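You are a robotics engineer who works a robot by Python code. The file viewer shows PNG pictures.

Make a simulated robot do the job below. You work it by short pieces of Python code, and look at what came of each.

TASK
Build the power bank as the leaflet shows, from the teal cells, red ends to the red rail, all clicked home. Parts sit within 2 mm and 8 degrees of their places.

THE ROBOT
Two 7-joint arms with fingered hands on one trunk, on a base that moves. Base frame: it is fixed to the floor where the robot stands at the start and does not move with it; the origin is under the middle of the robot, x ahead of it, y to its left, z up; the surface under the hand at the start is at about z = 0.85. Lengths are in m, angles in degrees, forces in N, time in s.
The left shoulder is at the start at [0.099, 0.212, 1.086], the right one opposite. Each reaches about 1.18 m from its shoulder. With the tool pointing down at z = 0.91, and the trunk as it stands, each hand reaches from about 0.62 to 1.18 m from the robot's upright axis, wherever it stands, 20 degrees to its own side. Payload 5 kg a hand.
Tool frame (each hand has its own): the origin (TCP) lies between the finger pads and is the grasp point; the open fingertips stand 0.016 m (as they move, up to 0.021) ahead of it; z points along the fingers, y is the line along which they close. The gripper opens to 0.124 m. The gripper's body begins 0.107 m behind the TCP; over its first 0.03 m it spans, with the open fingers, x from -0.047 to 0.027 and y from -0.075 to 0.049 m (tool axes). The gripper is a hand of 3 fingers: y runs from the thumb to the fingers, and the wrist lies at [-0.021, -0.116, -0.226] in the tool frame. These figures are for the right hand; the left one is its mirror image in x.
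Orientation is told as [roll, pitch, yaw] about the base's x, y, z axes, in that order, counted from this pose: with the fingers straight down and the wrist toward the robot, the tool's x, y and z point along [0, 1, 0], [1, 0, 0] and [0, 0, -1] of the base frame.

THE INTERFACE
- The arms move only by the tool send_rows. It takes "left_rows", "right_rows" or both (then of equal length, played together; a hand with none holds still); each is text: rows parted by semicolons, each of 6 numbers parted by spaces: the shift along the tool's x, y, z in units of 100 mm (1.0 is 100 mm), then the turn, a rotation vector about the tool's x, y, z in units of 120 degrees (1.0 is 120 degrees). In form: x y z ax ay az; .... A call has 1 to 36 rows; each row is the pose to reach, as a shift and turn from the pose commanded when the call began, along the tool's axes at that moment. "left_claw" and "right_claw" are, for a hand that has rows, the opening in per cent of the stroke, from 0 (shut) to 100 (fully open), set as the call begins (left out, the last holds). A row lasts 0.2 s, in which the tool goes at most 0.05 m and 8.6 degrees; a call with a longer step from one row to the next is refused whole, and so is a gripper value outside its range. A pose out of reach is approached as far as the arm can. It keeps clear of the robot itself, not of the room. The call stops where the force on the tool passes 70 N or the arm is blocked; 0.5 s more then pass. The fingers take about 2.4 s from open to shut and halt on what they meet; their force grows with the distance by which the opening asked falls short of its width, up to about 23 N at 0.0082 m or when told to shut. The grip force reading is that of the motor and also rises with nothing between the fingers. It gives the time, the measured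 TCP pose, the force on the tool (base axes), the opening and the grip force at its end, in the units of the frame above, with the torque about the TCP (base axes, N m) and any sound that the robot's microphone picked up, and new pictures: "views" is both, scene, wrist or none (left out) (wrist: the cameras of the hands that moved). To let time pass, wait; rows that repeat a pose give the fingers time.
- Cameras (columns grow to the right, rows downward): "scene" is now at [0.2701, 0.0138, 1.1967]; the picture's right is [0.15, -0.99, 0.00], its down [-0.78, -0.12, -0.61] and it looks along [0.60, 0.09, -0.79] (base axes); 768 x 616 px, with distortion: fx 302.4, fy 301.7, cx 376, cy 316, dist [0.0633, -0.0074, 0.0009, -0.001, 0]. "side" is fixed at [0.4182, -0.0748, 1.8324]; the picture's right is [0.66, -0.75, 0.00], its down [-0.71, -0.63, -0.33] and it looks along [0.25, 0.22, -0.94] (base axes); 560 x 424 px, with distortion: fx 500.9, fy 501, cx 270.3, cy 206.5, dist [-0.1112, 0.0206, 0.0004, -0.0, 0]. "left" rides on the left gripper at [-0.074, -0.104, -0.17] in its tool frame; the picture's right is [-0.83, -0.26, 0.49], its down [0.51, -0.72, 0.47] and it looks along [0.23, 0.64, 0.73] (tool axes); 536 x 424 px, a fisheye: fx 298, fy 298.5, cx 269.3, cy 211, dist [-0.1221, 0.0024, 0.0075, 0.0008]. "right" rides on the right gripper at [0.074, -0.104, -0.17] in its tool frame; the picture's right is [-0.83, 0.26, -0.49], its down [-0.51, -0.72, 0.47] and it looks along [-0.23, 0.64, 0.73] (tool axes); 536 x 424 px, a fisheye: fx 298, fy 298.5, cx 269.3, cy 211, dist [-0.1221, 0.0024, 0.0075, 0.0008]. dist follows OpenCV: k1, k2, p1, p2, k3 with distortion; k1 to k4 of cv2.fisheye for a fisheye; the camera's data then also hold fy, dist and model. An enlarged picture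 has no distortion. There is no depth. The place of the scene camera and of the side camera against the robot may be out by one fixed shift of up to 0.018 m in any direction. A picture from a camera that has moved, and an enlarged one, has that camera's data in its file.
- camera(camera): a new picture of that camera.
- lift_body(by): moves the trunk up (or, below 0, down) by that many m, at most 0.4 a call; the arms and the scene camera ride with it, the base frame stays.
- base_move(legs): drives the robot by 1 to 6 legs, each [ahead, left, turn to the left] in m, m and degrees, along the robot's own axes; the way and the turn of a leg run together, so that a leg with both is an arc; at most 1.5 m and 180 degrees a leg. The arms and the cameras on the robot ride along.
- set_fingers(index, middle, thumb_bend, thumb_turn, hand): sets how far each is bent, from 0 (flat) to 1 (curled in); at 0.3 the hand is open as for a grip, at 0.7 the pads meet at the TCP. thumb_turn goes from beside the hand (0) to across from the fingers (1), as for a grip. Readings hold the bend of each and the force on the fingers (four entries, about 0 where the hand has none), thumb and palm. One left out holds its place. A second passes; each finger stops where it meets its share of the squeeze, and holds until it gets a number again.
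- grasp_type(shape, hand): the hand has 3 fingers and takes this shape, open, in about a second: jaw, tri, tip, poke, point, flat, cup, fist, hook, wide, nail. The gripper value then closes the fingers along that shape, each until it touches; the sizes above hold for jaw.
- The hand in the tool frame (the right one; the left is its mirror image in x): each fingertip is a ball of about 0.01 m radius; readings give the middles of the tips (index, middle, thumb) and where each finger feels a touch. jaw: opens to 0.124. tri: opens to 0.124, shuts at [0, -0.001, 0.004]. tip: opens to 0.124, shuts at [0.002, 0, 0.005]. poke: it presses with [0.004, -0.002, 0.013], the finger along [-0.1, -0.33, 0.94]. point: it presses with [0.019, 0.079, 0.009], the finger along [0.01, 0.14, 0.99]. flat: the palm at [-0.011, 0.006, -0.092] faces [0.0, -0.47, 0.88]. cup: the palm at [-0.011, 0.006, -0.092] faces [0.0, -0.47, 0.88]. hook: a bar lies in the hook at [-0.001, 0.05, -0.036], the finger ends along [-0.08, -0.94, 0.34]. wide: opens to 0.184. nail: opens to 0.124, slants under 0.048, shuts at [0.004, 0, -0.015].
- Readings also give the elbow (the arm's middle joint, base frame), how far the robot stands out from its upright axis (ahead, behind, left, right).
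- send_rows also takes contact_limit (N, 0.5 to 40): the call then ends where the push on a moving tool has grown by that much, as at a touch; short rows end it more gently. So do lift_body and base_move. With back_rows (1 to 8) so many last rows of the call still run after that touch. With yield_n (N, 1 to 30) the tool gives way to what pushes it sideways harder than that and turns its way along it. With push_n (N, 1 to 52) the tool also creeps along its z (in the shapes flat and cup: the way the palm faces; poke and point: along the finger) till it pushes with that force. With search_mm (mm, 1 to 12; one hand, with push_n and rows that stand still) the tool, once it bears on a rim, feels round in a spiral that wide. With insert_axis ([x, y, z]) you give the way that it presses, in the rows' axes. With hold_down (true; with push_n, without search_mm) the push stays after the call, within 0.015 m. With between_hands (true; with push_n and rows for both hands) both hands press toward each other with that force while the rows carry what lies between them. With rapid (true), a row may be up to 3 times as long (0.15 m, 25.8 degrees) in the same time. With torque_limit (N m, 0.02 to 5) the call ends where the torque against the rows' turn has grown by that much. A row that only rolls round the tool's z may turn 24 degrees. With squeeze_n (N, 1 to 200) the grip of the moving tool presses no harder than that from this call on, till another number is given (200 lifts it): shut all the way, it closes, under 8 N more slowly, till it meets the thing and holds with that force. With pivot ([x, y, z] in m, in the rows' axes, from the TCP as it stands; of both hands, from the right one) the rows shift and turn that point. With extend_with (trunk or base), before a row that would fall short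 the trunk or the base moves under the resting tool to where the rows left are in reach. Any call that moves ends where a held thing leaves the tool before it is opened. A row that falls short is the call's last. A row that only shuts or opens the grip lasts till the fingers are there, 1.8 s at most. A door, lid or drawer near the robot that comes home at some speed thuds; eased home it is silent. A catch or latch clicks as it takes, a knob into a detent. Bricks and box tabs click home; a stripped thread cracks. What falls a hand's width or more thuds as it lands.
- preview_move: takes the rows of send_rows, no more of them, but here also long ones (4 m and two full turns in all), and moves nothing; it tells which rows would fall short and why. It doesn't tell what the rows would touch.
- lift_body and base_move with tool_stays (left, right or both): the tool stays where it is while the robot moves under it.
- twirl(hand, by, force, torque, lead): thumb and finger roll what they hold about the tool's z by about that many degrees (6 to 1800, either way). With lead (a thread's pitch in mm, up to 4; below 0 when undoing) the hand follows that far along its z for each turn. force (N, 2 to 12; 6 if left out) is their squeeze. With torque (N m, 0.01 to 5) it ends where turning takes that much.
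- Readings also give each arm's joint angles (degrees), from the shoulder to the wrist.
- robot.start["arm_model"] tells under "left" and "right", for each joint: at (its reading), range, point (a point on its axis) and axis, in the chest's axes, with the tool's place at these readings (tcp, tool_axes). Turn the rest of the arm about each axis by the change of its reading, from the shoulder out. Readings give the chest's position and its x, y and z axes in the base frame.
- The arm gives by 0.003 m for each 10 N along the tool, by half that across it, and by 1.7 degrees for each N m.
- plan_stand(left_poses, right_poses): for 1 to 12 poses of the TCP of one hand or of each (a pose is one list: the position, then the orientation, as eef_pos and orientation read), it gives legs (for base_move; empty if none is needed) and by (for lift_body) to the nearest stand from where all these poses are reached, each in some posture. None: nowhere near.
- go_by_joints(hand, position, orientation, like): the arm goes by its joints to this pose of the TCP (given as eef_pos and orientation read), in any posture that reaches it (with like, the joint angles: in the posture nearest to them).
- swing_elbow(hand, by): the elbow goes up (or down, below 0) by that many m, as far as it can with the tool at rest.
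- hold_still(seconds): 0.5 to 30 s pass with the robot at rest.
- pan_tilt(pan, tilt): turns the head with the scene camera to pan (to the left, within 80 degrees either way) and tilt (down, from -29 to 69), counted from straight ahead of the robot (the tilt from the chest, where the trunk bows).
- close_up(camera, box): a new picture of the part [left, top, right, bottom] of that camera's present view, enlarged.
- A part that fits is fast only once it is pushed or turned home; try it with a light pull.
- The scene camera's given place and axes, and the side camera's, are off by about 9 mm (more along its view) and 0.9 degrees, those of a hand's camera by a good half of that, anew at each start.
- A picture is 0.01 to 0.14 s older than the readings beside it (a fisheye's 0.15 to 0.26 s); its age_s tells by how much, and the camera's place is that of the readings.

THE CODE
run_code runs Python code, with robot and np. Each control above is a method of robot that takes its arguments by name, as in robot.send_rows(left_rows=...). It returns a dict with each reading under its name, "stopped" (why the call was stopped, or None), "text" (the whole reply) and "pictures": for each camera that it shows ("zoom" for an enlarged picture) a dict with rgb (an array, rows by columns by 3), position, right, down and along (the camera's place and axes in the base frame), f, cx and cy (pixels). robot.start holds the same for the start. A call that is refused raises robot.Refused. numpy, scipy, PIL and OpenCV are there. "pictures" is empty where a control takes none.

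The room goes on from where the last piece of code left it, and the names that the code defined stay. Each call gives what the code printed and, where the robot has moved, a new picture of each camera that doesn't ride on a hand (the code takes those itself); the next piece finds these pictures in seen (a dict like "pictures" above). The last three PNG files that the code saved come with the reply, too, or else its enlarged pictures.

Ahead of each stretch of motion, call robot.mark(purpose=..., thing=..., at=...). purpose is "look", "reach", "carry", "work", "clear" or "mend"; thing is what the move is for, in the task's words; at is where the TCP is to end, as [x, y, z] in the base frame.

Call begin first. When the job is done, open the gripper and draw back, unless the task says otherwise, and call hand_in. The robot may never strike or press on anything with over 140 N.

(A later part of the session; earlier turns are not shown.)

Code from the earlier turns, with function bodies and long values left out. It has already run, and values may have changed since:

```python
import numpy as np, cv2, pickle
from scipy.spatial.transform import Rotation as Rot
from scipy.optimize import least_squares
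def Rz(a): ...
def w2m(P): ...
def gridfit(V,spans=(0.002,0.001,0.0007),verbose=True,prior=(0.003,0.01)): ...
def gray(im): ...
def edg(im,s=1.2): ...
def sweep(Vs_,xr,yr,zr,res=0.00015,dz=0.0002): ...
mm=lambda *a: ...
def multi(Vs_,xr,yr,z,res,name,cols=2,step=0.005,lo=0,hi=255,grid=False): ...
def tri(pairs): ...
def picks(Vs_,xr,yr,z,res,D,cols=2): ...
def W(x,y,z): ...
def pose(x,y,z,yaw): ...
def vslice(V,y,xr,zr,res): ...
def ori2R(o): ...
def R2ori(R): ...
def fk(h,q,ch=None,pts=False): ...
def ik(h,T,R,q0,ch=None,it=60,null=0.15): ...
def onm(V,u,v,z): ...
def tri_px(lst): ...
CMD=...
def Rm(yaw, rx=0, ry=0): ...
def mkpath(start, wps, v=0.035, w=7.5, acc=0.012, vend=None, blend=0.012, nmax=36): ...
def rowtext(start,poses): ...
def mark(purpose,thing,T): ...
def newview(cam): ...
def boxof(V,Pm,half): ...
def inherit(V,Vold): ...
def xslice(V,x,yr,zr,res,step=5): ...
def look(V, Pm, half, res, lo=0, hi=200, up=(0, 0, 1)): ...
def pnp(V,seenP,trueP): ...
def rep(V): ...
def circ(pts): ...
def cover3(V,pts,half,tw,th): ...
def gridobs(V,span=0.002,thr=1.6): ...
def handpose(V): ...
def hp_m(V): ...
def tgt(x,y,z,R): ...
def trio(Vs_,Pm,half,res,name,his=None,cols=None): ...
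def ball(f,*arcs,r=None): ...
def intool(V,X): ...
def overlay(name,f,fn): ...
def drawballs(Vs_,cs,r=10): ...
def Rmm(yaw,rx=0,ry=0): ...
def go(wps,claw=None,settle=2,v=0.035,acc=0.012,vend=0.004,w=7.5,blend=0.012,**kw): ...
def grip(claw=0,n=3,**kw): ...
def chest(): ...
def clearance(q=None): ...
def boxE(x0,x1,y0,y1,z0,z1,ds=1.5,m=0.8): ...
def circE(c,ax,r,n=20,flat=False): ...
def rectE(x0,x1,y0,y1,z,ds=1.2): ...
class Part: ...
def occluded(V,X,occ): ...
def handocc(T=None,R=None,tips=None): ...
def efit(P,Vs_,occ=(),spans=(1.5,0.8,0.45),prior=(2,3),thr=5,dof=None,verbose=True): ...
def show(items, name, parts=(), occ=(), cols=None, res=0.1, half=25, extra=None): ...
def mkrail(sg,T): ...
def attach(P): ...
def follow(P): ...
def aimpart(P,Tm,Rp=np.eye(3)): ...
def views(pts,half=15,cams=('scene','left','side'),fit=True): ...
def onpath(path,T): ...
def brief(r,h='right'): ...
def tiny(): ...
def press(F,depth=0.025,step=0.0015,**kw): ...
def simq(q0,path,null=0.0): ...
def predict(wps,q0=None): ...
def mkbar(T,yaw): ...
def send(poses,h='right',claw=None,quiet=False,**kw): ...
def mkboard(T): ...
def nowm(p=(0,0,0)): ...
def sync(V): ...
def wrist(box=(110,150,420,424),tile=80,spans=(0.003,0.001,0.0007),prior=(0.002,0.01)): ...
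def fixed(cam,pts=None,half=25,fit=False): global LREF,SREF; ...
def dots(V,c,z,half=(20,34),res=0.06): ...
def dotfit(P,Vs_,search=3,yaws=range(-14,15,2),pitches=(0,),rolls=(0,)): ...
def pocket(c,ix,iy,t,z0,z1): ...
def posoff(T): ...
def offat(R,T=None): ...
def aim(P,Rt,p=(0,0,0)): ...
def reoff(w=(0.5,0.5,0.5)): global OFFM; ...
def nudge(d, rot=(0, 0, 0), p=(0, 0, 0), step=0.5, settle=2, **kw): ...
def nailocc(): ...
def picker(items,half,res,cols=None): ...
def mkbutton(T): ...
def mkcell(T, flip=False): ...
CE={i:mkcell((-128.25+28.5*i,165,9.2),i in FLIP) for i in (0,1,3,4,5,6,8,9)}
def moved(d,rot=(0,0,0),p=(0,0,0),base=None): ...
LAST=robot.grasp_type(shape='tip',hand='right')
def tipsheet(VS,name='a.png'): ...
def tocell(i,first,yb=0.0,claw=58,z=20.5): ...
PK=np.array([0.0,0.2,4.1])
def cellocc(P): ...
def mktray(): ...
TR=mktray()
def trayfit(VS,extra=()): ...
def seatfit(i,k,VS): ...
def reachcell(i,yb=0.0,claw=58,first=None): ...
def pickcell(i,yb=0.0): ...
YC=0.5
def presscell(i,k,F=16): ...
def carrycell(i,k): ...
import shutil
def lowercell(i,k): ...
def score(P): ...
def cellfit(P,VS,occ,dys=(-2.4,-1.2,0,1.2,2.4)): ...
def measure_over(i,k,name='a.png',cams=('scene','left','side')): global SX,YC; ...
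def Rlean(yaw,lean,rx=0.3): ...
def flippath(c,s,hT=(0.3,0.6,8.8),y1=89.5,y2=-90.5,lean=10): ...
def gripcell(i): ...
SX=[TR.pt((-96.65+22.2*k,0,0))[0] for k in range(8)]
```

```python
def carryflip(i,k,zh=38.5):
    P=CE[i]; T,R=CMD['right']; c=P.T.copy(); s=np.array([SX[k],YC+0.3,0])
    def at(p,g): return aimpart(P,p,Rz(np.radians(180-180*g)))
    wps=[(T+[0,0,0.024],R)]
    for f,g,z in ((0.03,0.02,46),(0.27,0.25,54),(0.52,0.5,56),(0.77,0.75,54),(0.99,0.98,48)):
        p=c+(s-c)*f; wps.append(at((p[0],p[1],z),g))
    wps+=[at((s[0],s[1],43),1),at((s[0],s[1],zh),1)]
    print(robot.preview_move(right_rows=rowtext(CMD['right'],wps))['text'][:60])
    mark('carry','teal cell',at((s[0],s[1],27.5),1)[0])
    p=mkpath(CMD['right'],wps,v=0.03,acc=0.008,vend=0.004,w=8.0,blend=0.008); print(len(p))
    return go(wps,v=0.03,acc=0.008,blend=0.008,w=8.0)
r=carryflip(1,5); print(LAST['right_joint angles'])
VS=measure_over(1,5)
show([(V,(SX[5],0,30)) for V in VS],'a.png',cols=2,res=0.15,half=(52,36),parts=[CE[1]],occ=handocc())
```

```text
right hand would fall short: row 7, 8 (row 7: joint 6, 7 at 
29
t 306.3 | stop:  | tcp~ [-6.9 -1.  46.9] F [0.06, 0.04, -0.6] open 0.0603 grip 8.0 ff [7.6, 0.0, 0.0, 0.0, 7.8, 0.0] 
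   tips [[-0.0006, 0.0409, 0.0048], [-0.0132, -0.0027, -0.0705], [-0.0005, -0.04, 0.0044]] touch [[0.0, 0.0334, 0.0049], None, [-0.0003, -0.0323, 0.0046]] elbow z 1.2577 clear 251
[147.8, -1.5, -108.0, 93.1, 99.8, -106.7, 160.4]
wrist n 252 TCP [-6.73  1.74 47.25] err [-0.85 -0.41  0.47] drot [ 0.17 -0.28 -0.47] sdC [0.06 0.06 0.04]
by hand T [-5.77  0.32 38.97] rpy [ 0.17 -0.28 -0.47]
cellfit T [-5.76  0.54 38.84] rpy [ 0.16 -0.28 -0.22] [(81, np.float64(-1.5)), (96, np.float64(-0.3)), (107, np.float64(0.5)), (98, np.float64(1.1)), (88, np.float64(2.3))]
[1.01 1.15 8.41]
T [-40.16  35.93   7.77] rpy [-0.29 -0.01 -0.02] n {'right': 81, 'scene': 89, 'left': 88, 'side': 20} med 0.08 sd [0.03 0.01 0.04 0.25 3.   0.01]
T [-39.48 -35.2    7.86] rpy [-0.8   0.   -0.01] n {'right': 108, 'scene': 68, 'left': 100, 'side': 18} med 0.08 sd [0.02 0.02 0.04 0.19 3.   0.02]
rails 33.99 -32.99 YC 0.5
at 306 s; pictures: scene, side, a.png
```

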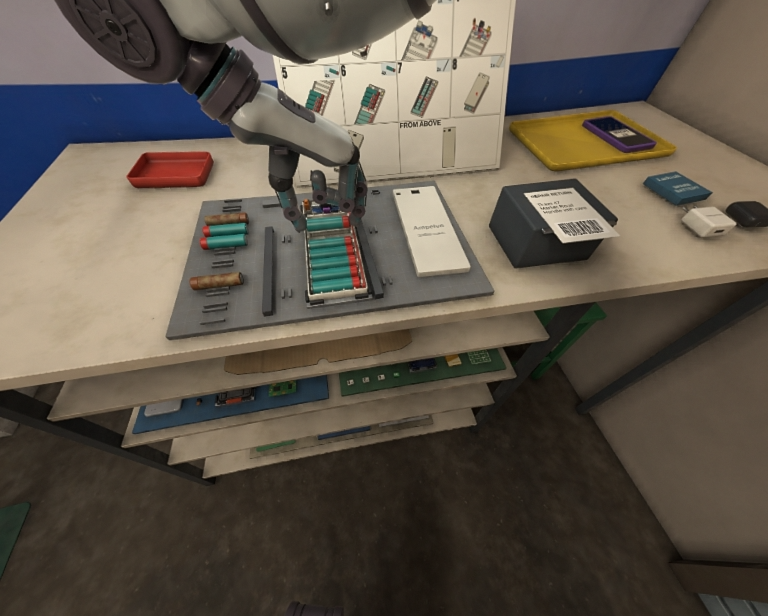

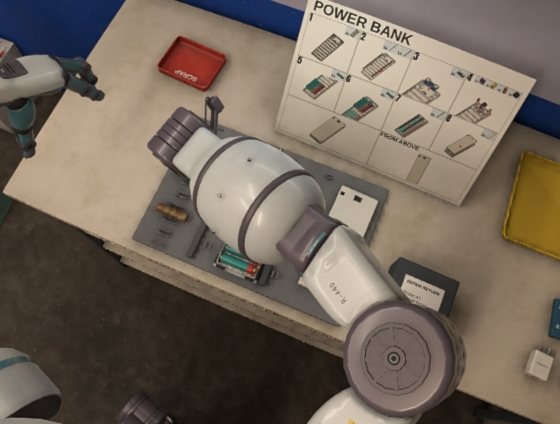

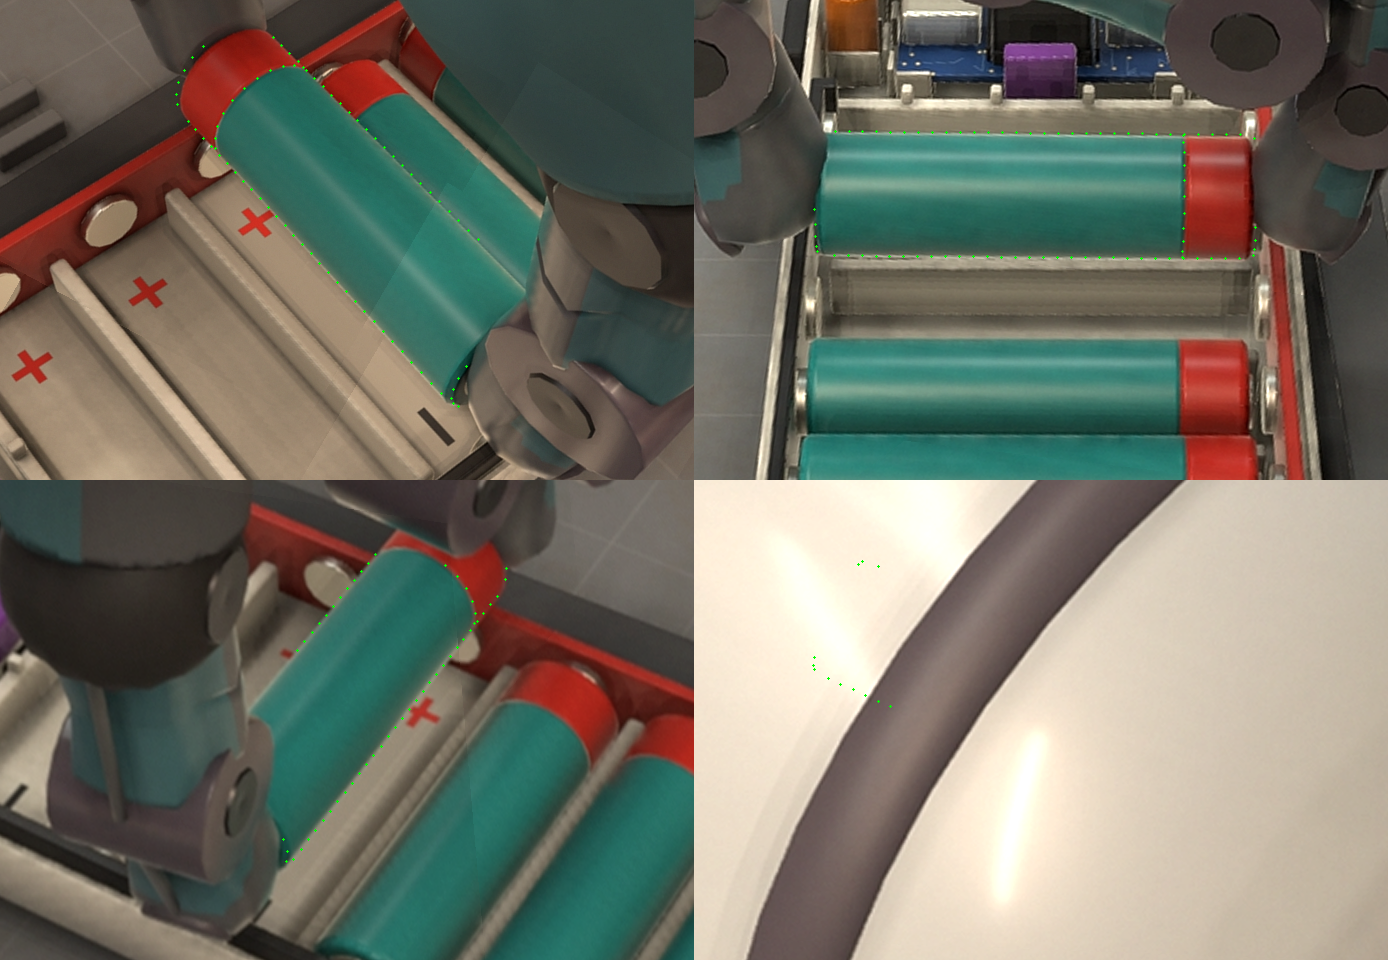

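```python
YC=0.75
if lowercell(1,5): print(presscell(1,5))
```

```text
wrist n 250 TCP [-5.85  1.89 43.07] err [-0.57 -0.44  0.16] drot [ 0.16 -0.25 -0.4 ] sdC [0.05 0.06 0.04]
aligned T [-4.88  0.68 34.66] rpy [ 0.15 -0.25 -0.15]
t 309.5 | stop: stopped in row 7 (right hand): the force on the tool changed by as much as was asked; the commanded pose now lies on the row's line, as far along as t | tcp~ [-6.9  0.1 36.4] F [0.5, 0.0, 1.2] open 0.0603 grip 7.6 ff [8.3, 0.0, 0.0, 0.0, 8.3, 0.0] 
   tips [[-0.0006, 0.0409, 0.0048], [-0.0132, -0.0027, -0.0705], [-0.0002, -0.0399, 0.0038]] touch [[0.0003, 0.0335, 0.0059], None, [-0.0005, -0.0313, 0.0041]] elbow z 1.2492 clear 245
wrist n 236 TCP [-5.29  2.13 36.4 ] err [ 0.02 -0.24  0.  ] drot [ 0.15 -0.26 -0.39] sdC [0.05 0.06 0.04]
lowered T [-4.32  0.92 27.99] rpy [ 0.13 -0.26 -0.14]
t 315.9 | stop: stopped in row 11 (right hand): the force on the tool changed by as much as was asked; the commanded pose now lies on the row's line, as far along as  | tcp~ [-7.   0.1 41.8] F [2.5, 0.4, 3.6] open 0.0198 grip 0.0 ff [4.1, 0.1, 0.1, 0.0, 0.0, 0.0] 
   tips [[0.0022, 0.0201, 0.0058], [-0.0131, -0.0036, -0.057], [-0.0006, -0.0219, 0.0035]] touch [[0.0015, 0.0223, 0.0171], None, None] elbow z 1.2523 clear 247
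   >> ['heard: snap']
wrist n 250 TCP [-4.83  1.04 42.57] err [ 1.06 -0.61  0.77] drot [ 0.17 -0.32 -0.46] sdC [0.05 0.06 0.04]
axis z by hand 18.37
True
at 316 s; pictures: scene, side, a.png
```

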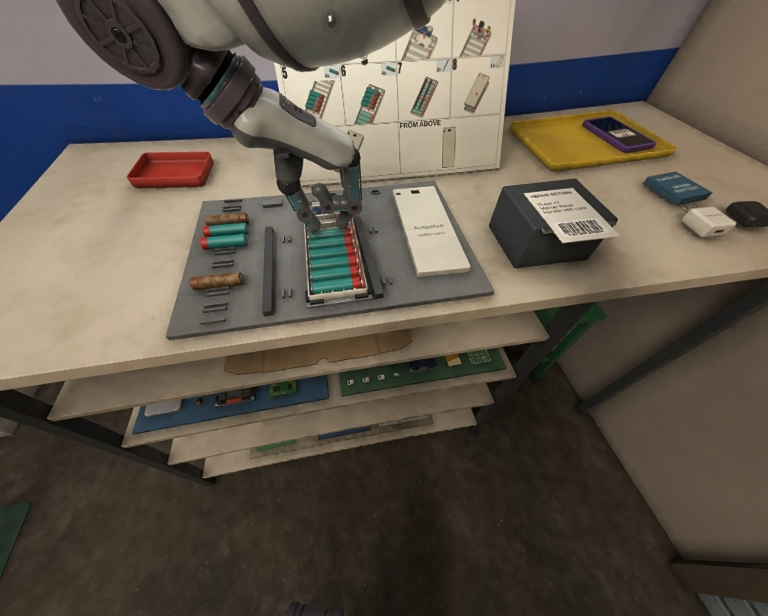

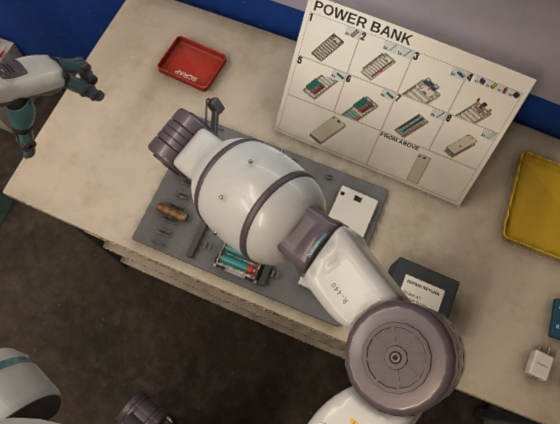

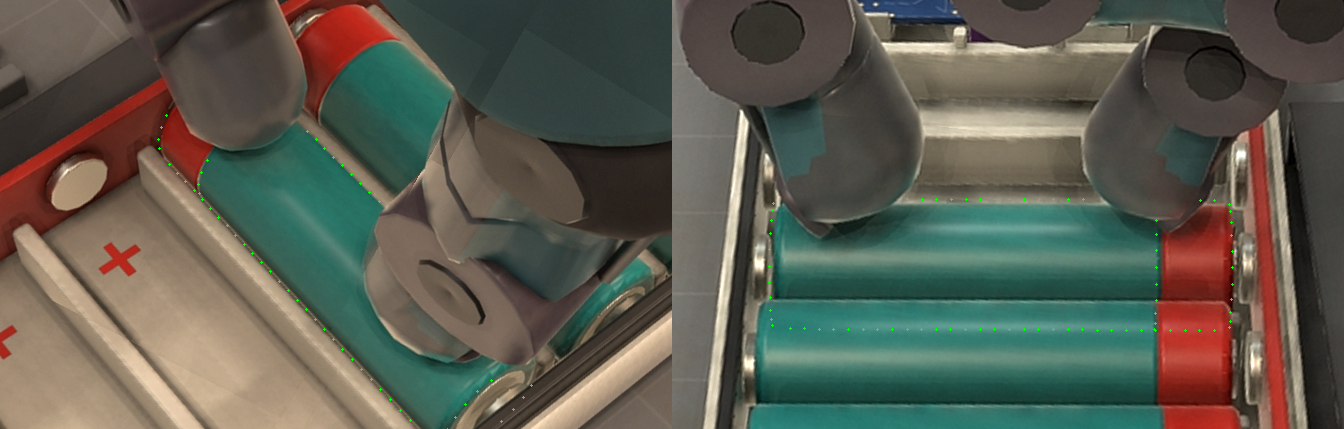

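```python
def backpath(c,z1=46):
    T,R=CMD['right']; s=nowm(PK)[0]; c=np.array(c,float); wps=[(T+[0,0,0.014],R)]
    for f,g,z in ((0.03,0.02,54),(0.27,0.25,56),(0.52,0.5,56),(0.75,0.75,52)):
        p=s+(c-s)*f; wps.append(aim((p[0],p[1],z),Rmm(-90.5+180*g,0.3),PK))
    return wps
VS=reachcell(5,first=backpath(CE[5].T))
print(LAST['right_joint angles'])
SX=[TR.pt((-96.65+22.2*k,0,0))[0] for k in range(8)]
```

```text
pred q [129.   6. -89.  88. 111. -58. -31.] elbow z 1.116 min clear 131 min margin 7 err 0.0000
t 322.5 | stop:  | tcp~ [ 14.5 164.1  33.4] F [0.27, -0.11, 0.39] open 0.069 grip 0.1 ff [0.0, 0.0, 0.0, 0.1, 0.0, 0.0] 
   tips [[-0.0002, 0.0453, 0.0052], [-0.0131, -0.0036, -0.057], [0.0005, -0.0473, 0.0036]] touch None elbow z 1.112 clear 126
wrist n 201 TCP [ 15.2  165.38  33.47] err [ 0.67  0.32 -0.63] drot [ 0.33 -0.21 -0.43] sdC [0.06 0.11 0.05]
hover [ 15.22 165.62  29.37] [ 14.5303 165.2817   9.1324]
T [ 14.47 165.15   9.13] rpy [   0.      0.   -179.94] n {'right': 81, 'scene': 82} med 0.04 sd [0.02 0.03 2.   3.   3.   0.06]
T [-20.21   0.52   0.  ] rpy [ 0.    0.   -0.04] n {'scene': 518, 'left': 621, 'side': 419} med 0.12 sd [0.01 0.01 2.   3.   3.   0.01]
cell 0 slot 0 rel tray [-0.13  0.64  0.43] rpy [-0.12 -0.   -0.16] 175
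cell 3 slot 1 rel tray [-0.09  0.68  0.42] rpy [ 0.08 -0.    0.01] 163
cell 4 slot 2 rel tray [0.05 0.22 0.3 ] rpy [ 0.57 -0.    0.55] 196
cell 8 slot 3 rel tray [ 0.68  0.67 -0.33] rpy [-0.18  0.   -0.14] 205
cell 9 slot 4 rel tray [0.05 0.81 0.18] rpy [-0.41 -0.   -0.57] 131
cell 1 slot 5 rel tray [-0.03  0.22  0.08] rpy [ 0.14 -0.    0.17] 115
[128.5, 5.6, -89.6, 87.4, 110.8, -57.4, -31.5]
at 323 s; pictures: scene, side, a.png
```

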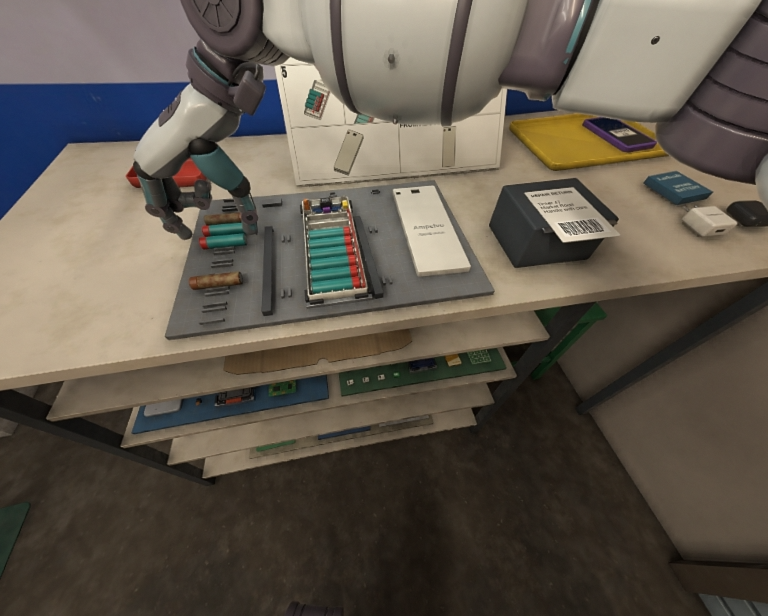

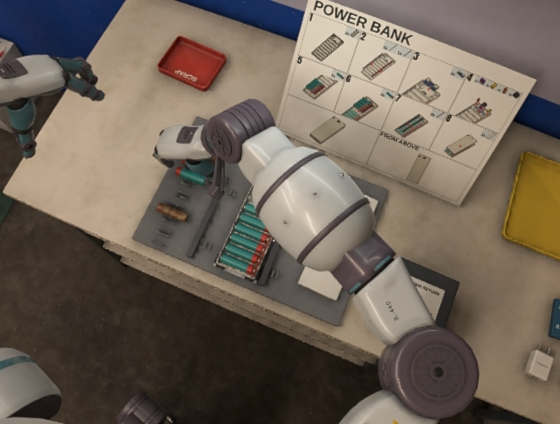

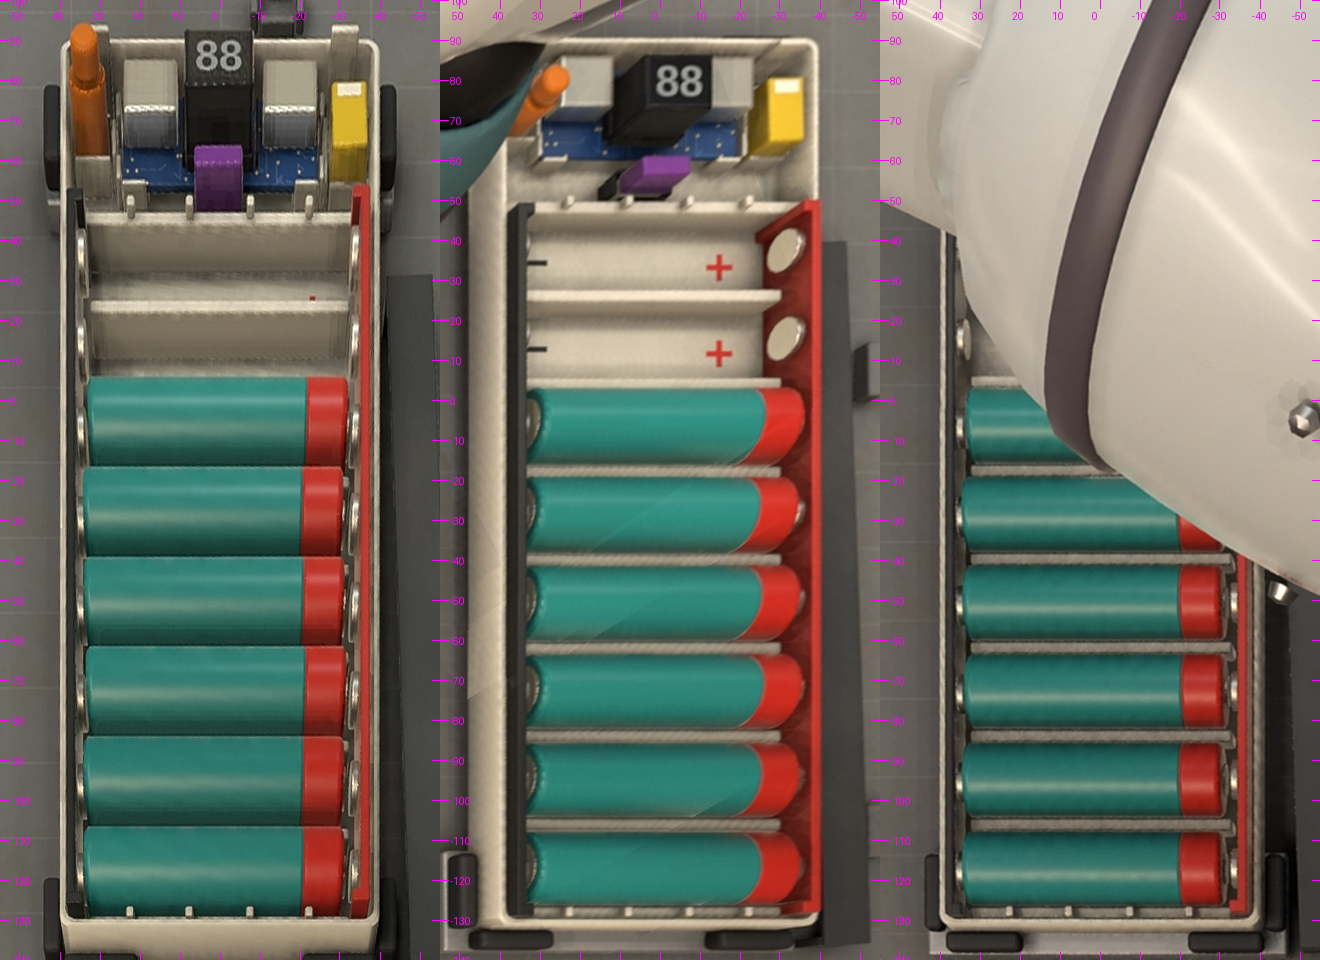

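```python
def carryflip(i,k,zh=37.0):
    P=CE[i]; T,R=CMD['right']; c=P.T.copy(); s=np.array([SX[k],YC+0.3,0])
    def at(p,g): return aimpart(P,p,Rz(np.radians(180-180*g)))
    wps=[(T+[0,0,0.024],R)]
    for f,g,z in ((0.03,0.02,46),(0.27,0.25,54),(0.52,0.5,56),(0.77,0.75,54),(0.99,0.98,48)):
        p=c+(s-c)*f; wps.append(at((p[0],p[1],z),g))
    wps+=[at((s[0],s[1],43),1),at((s[0],s[1],zh),1)]
    mark('carry','teal cell',at((s[0],s[1],27.5),1)[0])
    return go(wps,v=0.03,acc=0.008,blend=0.008,w=8.0)
SX=[TR.pt((-96.5+22.2*k,0,0))[0] for k in range(8)]; YC=0.5
if pickcell(5):
    carryflip(5,6); print(LAST['right_joint angles']); VS=measure_over(5,6)
```

```text
t 324.1 | stop:  | tcp~ [ 16.7 165.4  18.5] F [0.13, -0.07, 0.34] open 0.069 grip 0.0 ff [0.1, 0.1, 0.1, 0.1, 0.0, 0.0] 
   tips [[-0.0002, 0.0453, 0.0052], [-0.0131, -0.0036, -0.057], [0.0005, -0.0473, 0.0036]] touch None elbow z 1.1059 clear 119
wrist n 192 TCP [ 14.72 164.75  18.39] err [ 0.72  0.03 -0.55] drot [ 0.28 -0.24 -0.45] sdC [0.05 0.1  0.05]
grip error [ 0.27 -0.15  0.09]
t 325.8 | stop:  | tcp~ [ 16.8 165.4  18.6] F [0.05, -0.31, 0.13] open 0.0599 grip 8.1 ff [7.9, 0.0, 0.0, 0.0, 8.0, 0.0] 
   tips [[0.0004, 0.039, 0.0052], [-0.013, -0.003, -0.0685], [-0.0002, -0.0401, 0.0041]] touch [[-0.0009, 0.032, 0.005], None, [0.0008, -0.0329, 0.0041]] elbow z 1.1059 clear 119
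wrist n 193 TCP [ 14.69 164.75  18.5 ] err [ 0.69  0.02 -0.44] drot [ 0.33 -0.25 -0.45] sdC [0.05 0.09 0.05]
cellfit T [ 14.58 165.26   9.16] rpy [ -0.04   0.   179.92] [(107, np.float64(165.3)), (106, np.float64(165.2)), (98, np.float64(164.6))]
in hand [0.16 0.4  9.35]
t 332.3 | stop:  | tcp~ [15.9 -1.  44.5] F [0.13, 0.09, -0.67] open 0.06 grip 8.6 ff [8.2, 0.0, 0.0, 0.0, 8.1, 0.1] 
   tips [[0.0014, 0.038, 0.0044], [-0.0131, -0.0024, -0.0708], [-0.0002, -0.0401, 0.0041]] touch [[-0.0009, 0.0323, 0.0053], None, [-0.0002, -0.0329, 0.0037]] elbow z 1.2294 clear 238
[143.7, -1.7, -105.0, 89.2, 95.0, -110.4, 157.8]
scene moved [-1.16 -0.3   3.53] [ 0.008 -0.002  0.007] n 511
wrist n 273 TCP [16.72  0.93 46.  ] err [ 0.35 -0.37 -0.34] drot [ 0.12 -0.16 -0.48] sdC [0.05 0.06 0.04]
by hand T [16.86  0.45 36.66] rpy [ 0.12 -0.15 -0.48]
cellfit T [16.64  0.59 35.55] rpy [ 0.51 -0.16  0.49] [(102, np.float64(-0.6)), (110, np.float64(-0.1)), (110, np.float64(0.6)), (102, np.float64(1.1)), (94, np.float64(2.4))]
[-0.05  0.26 10.46]
T [-40.81  35.99   7.73] rpy [-0.13 -0.01 -0.06] n {'right': 80, 'scene': 72, 'left': 65, 'side': 32} med 0.07 sd [0.03 0.01 0.04 0.22 3.   0.01]
T [-40.07 -35.2    7.87] rpy [-0.9   0.   -0.04] n {'right': 82, 'scene': 69, 'left': 140, 'side': 24} med 0.07 sd [0.02 0.02 0.03 0.21 3.   0.01]
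rails 33.96 -32.99 YC 0.49
at 332 s; pictures: scene, side, b.png, a.png
```

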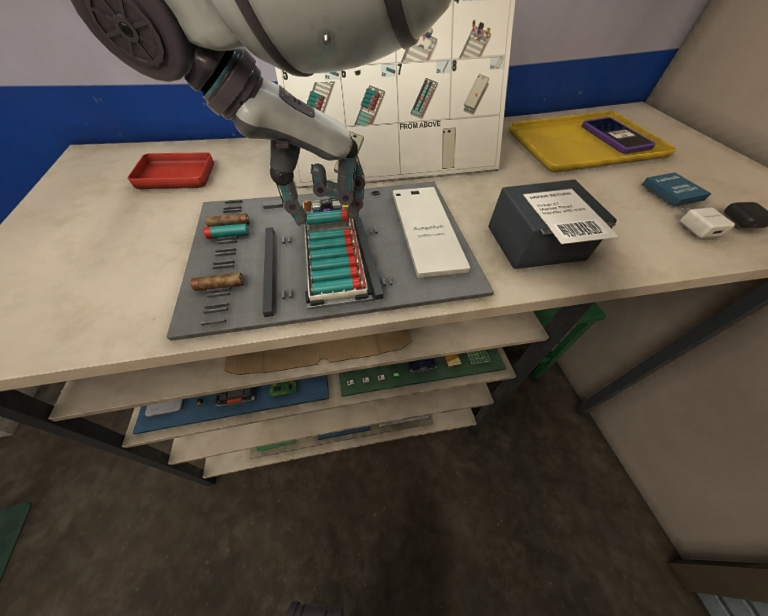

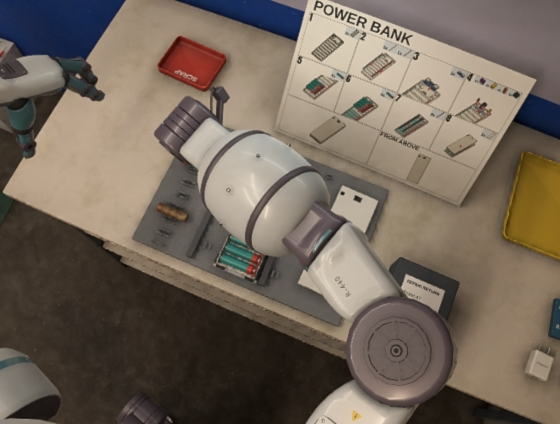

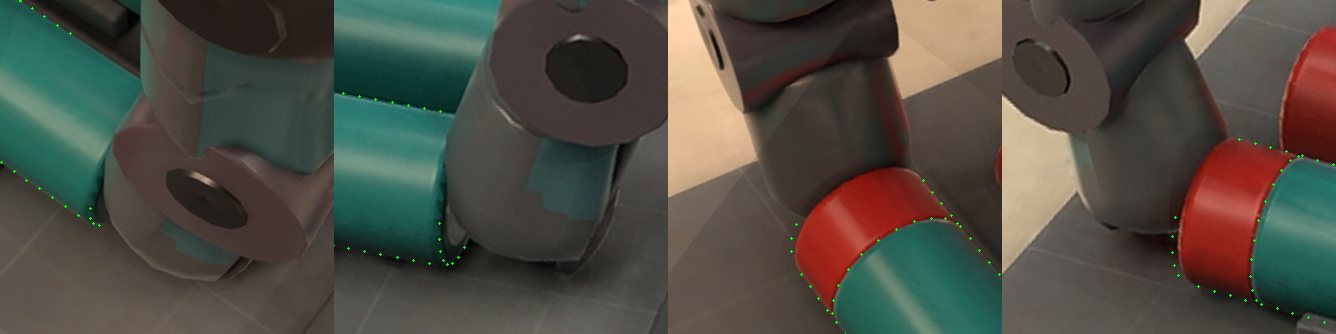

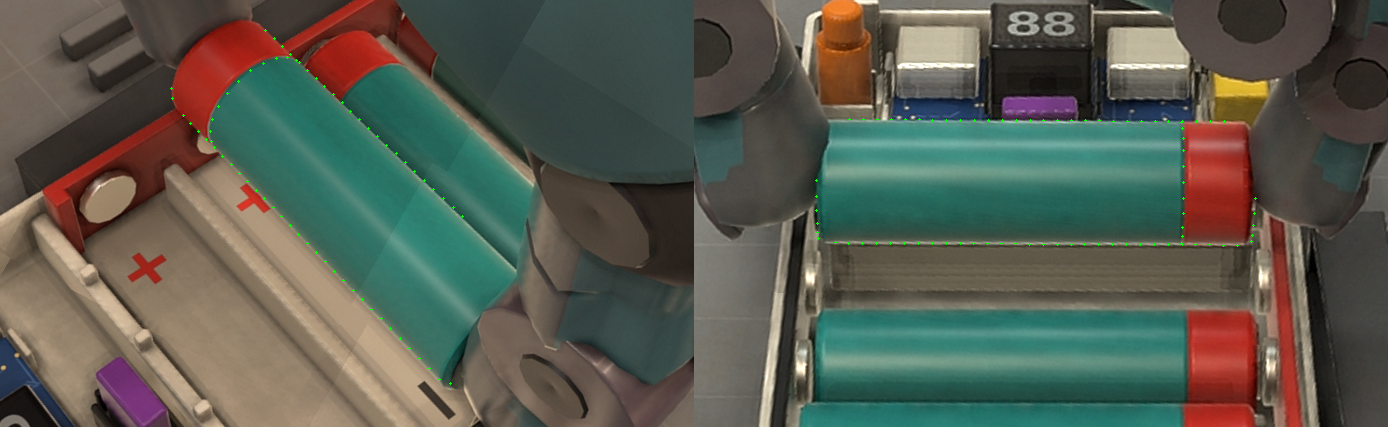

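```python
YC=0.7
if lowercell(5,6): print(presscell(5,6))
```

```text
wrist n 273 TCP [16.36  1.12 43.78] err [ 0.1  -0.27 -1.33] drot [ 0.08 -0.16 -0.46] sdC [0.05 0.06 0.04]
aligned T [16.29  0.78 33.33] rpy [ 0.47 -0.16  0.51]
t 335.3 | stop: stopped in row 7 (right hand): the force on the tool changed by as much as was asked; the commanded pose now lies on the row's line, as far along as t | tcp~ [14.3 -1.6 36.8] F [0.0, 0.5, 1.1] open 0.0596 grip 7.5 ff [8.5, 0.0, 0.0, 0.0, 8.9, 0.0] 
   tips [[-0.0002, 0.039, 0.0045], [-0.0131, -0.0024, -0.0708], [-0.0002, -0.0401, 0.0041]] touch [[0.0006, 0.0321, 0.0051], None, [0.0006, -0.0343, 0.0052]] elbow z 1.223 clear 231
wrist n 259 TCP [15.88  0.75 36.45] err [-0.48 -0.6  -0.35] drot [ 0.11 -0.19 -0.47] sdC [0.05 0.06 0.04]
lowered T [15.81  0.4  26.  ] rpy [ 0.51 -0.19  0.5 ]
t 341.8 | stop: stopped in row 12 (right hand): the force on the tool changed by as much as was asked; the commanded pose now lies on the row's line, as far along as  | tcp~ [15.  -1.6 42.1] F [1.8, 0.9, 4.4] open 0.0182 grip 0.8 ff [2.1, 0.0, 0.0, 0.0, 1.4, 0.1] 
   tips [[0.0023, 0.017, 0.0053], [-0.0119, -0.0054, -0.0591], [-0.0005, -0.019, 0.003]] touch [[0.0035, 0.0195, 0.0155], None, [0.0008, -0.0225, 0.0158]] elbow z 1.2281 clear 234
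   >> ['heard: snap']
wrist n 269 TCP [16.41  0.8  42.15] err [ 0.59 -0.42  0.05] drot [ 0.28 -0.57 -0.53] sdC [0.05 0.06 0.04]
axis z by hand 17.95
True
at 342 s; pictures: scene, side, a.png
```

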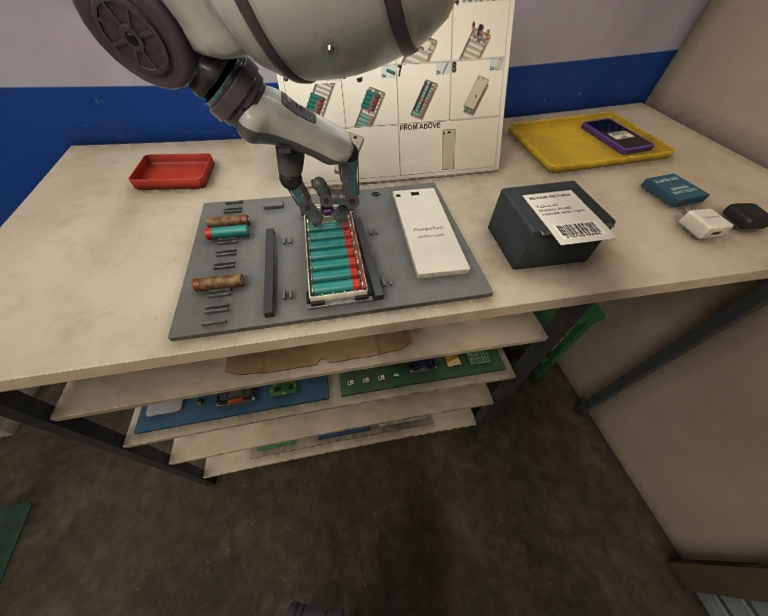

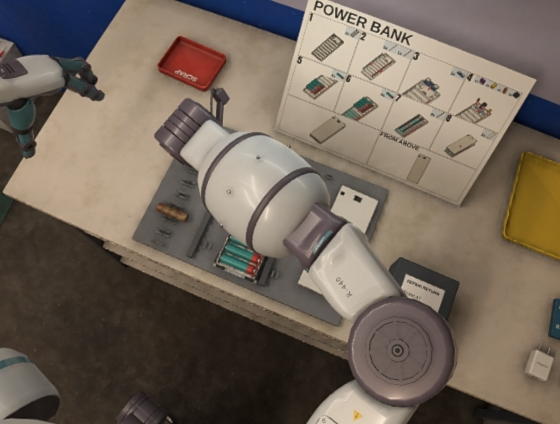

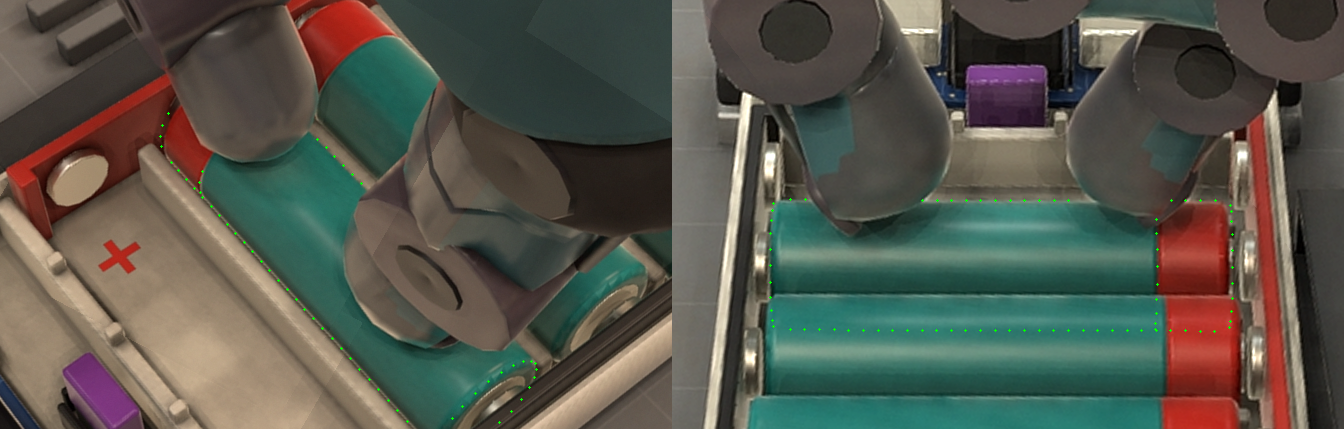

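```python
VS=reachcell(6,first=backpath(CE[6].T))
SX=[TR.pt((-96.5+22.2*k,0,0))[0] for k in range(8)]; YC=0.5
if pickcell(6):
    carryflip(6,7); print(LAST['right_joint angles']); VS=measure_over(6,7)
```

```text
pred q [127.   4. -87.  82. 111. -62. -35.] elbow z 1.103 min clear 117 min margin 4 err 0.0000
t 348.2 | stop:  | tcp~ [ 45.3 164.1  33.1] F [0.06, -0.24, -0.46] open 0.0717 grip 0.0 ff [0.1, 0.0, 0.0, 0.0, 0.0, 0.0] 
   tips [[0.0003, 0.0444, 0.0049], [-0.0124, -0.0047, -0.057], [0.0004, -0.0472, 0.0033]] touch None elbow z 1.1032 clear 116
wrist n 175 TCP [ 44.73 164.45  33.41] err [ 1.68 -0.61 -0.69] drot [ 0.17 -0.2  -0.61] sdC [0.08 0.14 0.07]
hover [ 44.75 164.69  29.31] [ 43.0491 165.2781   9.1396]
T [ 42.96 165.13   9.14] rpy [   0.      0.   -179.97] n {'right': 85, 'scene': 83} med 0.03 sd [0.02 0.03 2.   3.   3.   0.05]
T [-20.35   0.45   0.  ] rpy [ 0.    0.   -0.02] n {'scene': 403, 'left': 655, 'side': 481} med 0.12 sd [0.01 0.01 2.   3.   3.   0.01]
cell 0 slot 0 rel tray [-0.08  0.69  0.47] rpy [-0.05 -0.   -0.12] 160
cell 3 slot 1 rel tray [-0.06  0.7   0.52] rpy [-0.   -0.   -0.04] 161
cell 4 slot 2 rel tray [0.02 0.17 0.44] rpy [ 0.32 -0.    0.31] 172
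cell 8 slot 3 rel tray [ 0.7   0.72 -0.27] rpy [-0.08  0.   -0.08] 209
cell 9 slot 4 rel tray [0.4  0.93 0.  ] rpy [ 0.14 -0.    0.18] 170
cell 1 slot 5 rel tray [0.12 0.05 0.27] rpy [-0.29 -0.   -0.34] 139
cell 5 slot 6 rel tray [ 0.13  0.29 -0.1 ] rpy [-0.24 -0.   -0.11] 117
t 349.8 | stop:  | tcp~ [ 43.6 163.8  18.6] F [0.04, -0.2, -0.05] open 0.0717 grip 0.1 ff [0.0, 0.0, 0.0, 0.1, 0.1, 0.1] 
   tips [[0.0003, 0.0444, 0.0049], [-0.0124, -0.0047, -0.057], [0.0004, -0.0472, 0.0033]] touch None elbow z 1.0947 clear 110
wrist n 173 TCP [ 42.75 164.69  17.93] err [ 0.95 -0.67 -1.05] drot [ 0.18 -0.23 -0.64] sdC [0.07 0.13 0.06]
grip error [-0.19 -0.21 -0.37]
t 351.5 | stop:  | tcp~ [ 43.7 163.8  18.5] F [0.0, 0.08, 0.08] open 0.0598 grip 7.9 ff [7.4, 0.0, 0.0, 0.1, 7.4, 0.0] 
   tips [[-0.0004, 0.0406, 0.0052], [-0.0118, -0.005, -0.0673], [0.0, -0.0403, 0.0035]] touch [[-0.0001, 0.0325, 0.005], None, [0.0002, -0.032, 0.0038]] elbow z 1.0947 clear 109
wrist n 177 TCP [ 42.83 164.8   17.63] err [ 1.03 -0.56 -1.35] drot [ 0.18 -0.23 -0.63] sdC [0.07 0.12 0.06]
cellfit T [ 43.03 165.99   9.46] rpy [  -0.19    0.   -179.78] [(103, np.float64(166.0)), (103, np.float64(166.0)), (98, np.float64(165.3))]
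in hand [-0.15  1.13  8.18]
t 357.9 | stop:  | tcp~ [37.8 -1.4 42.5] F [-0.19, 0.02, -0.36] open 0.06 grip 7.9 ff [7.5, 0.0, 0.1, 0.0, 7.5, 0.0] 
   tips [[-0.0004, 0.0406, 0.0052], [-0.012, -0.0028, -0.0721], [-0.0005, -0.0399, 0.0039]] touch [[0.0, 0.0328, 0.0049], None, [0.0001, -0.0313, 0.004]] elbow z 1.207 clear 218
[140.3, -2.0, -102.5, 85.3, 90.9, -112.6, 155.5]
wrist n 287 TCP [38.99  0.89 42.89] err [ 0.23 -1.08 -2.29] drot [ 0.3  -0.36 -0.39] sdC [0.05 0.07 0.05]
by hand T [38.83 -0.24 34.71] rpy [ 0.3  -0.36 -0.39]
cellfit T [38.89 -0.16 34.7 ] rpy [ 0.63 -0.35 -0.27] [(89, np.float64(-1.5)), (97, np.float64(-0.8)), (110, np.float64(-0.2)), (98, np.float64(0.3)), (86, np.float64(1.5))]
[-0.09  1.05  8.19]
T [-40.89  35.98   7.76] rpy [-0.01 -0.01 -0.06] n {'right': 75, 'scene': 92, 'left': 76, 'side': 39} med 0.07 sd [0.03 0.01 0.03 0.16 3.   0.01]
T [-40.35 -35.32   7.88] rpy [-0.75  0.   -0.07] n {'right': 55, 'scene': 83, 'left': 102, 'side': 30} med 0.07 sd [0.02 0.02 0.03 0.3  3.   0.01]
rails 33.91 -33.21 YC 0.35
at 358 s; pictures: scene, side, b.png, a.png
```

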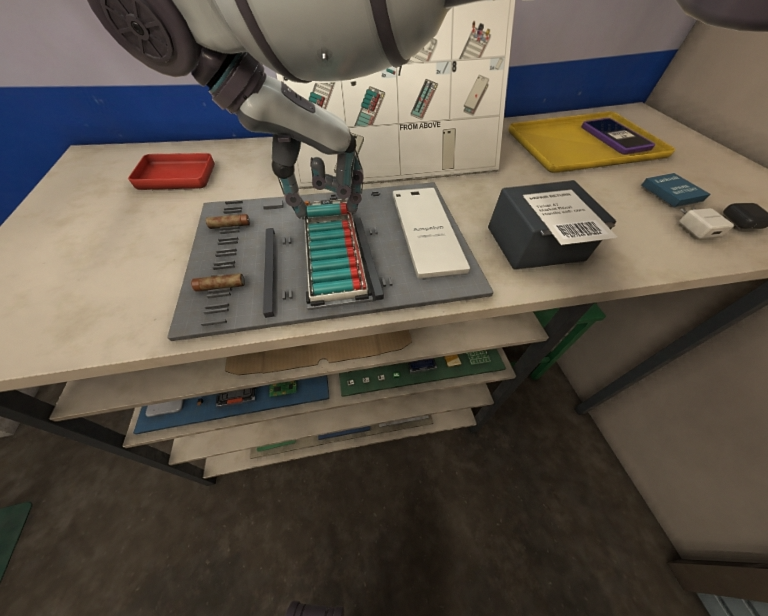

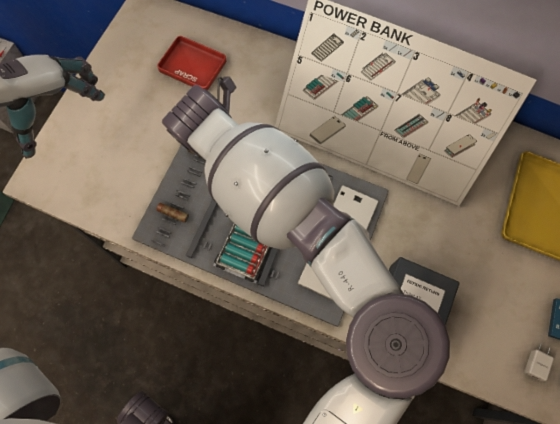

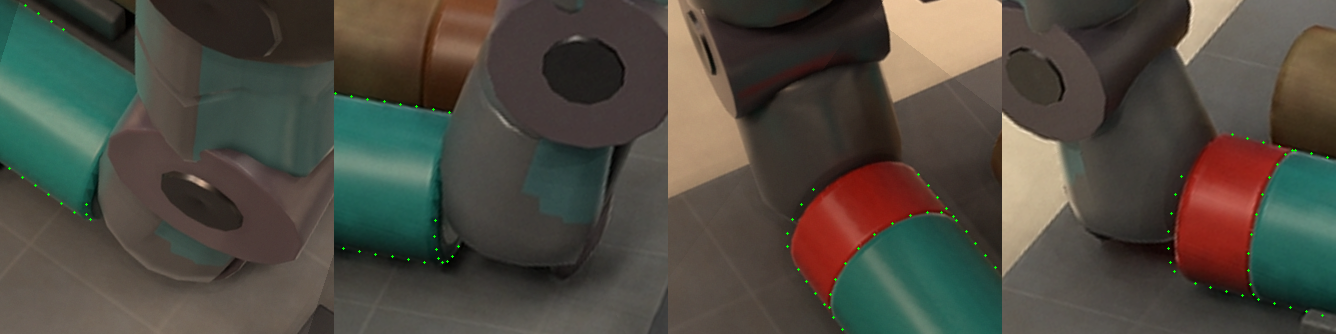

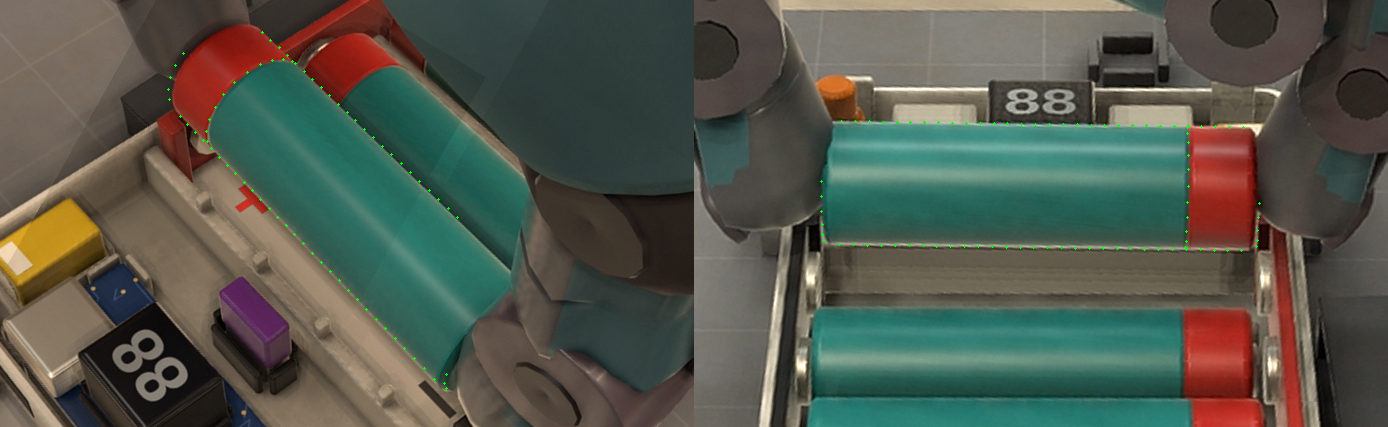

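```python
YC=0.55
if lowercell(6,7): print(presscell(6,7))
print(LAST['right_joint angles'])
```

```text
wrist n 291 TCP [39.13  1.9  43.03] err [ 0.62 -0.67 -1.58] drot [ 0.28 -0.38 -0.35] sdC [0.05 0.06 0.05]
aligned T [39.03  0.85 34.84] rpy [ 0.61 -0.37 -0.24]
t 361.0 | stop: stopped in row 8 (right hand): the force on the tool changed by as much as was asked; the commanded pose now lies on the row's line, as far along as t | tcp~ [37.6  0.  38. ] F [-1.3, 0.2, 1.4] open 0.0596 grip 8.2 ff [9.4, 0.1, 0.0, 0.0, 8.0, 0.0] 
   tips [[-0.0004, 0.0406, 0.0052], [-0.012, -0.0028, -0.0721], [0.0, -0.0412, 0.0041]] touch [[-0.0002, 0.0334, 0.0058], None, [0.0003, -0.032, 0.0047]] elbow z 1.2022 clear 214
wrist n 275 TCP [38.35  1.8  36.7 ] err [ 0.08 -0.58 -1.3 ] drot [ 0.17 -0.39 -0.34] sdC [0.04 0.06 0.05]
lowered T [38.25  0.74 28.51] rpy [ 0.5  -0.39 -0.22]
t 367.4 | stop: stopped in row 11 (right hand): the force on the tool changed by as much as was asked; the commanded pose now lies on the row's line, as far along as  | tcp~ [37.1  0.1 42.7] F [1.6, 0.3, 4.2] open 0.0143 grip 0.0 ff [3.5, 0.0, 0.0, 0.0, 1.3, 0.0] 
   tips [[0.0024, 0.0189, 0.0057], [-0.0131, -0.0042, -0.0559], [0.0006, -0.0208, 0.004]] touch [[0.0035, 0.0213, 0.0171], None, [0.0008, -0.0251, 0.0162]] elbow z 1.1978 clear 214
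   >> ['heard: snap']
wrist n 289 TCP [38.49  0.92 43.17] err [ 0.92 -0.7   0.47] drot [ 0.11 -0.48 -0.3 ] sdC [0.05 0.07 0.05]
axis z by hand 18.97
True
[139.7, -1.9, -101.9, 85.4, 90.2, -113.3, 155.6]
at 367 s; pictures: scene, side, a.png
```

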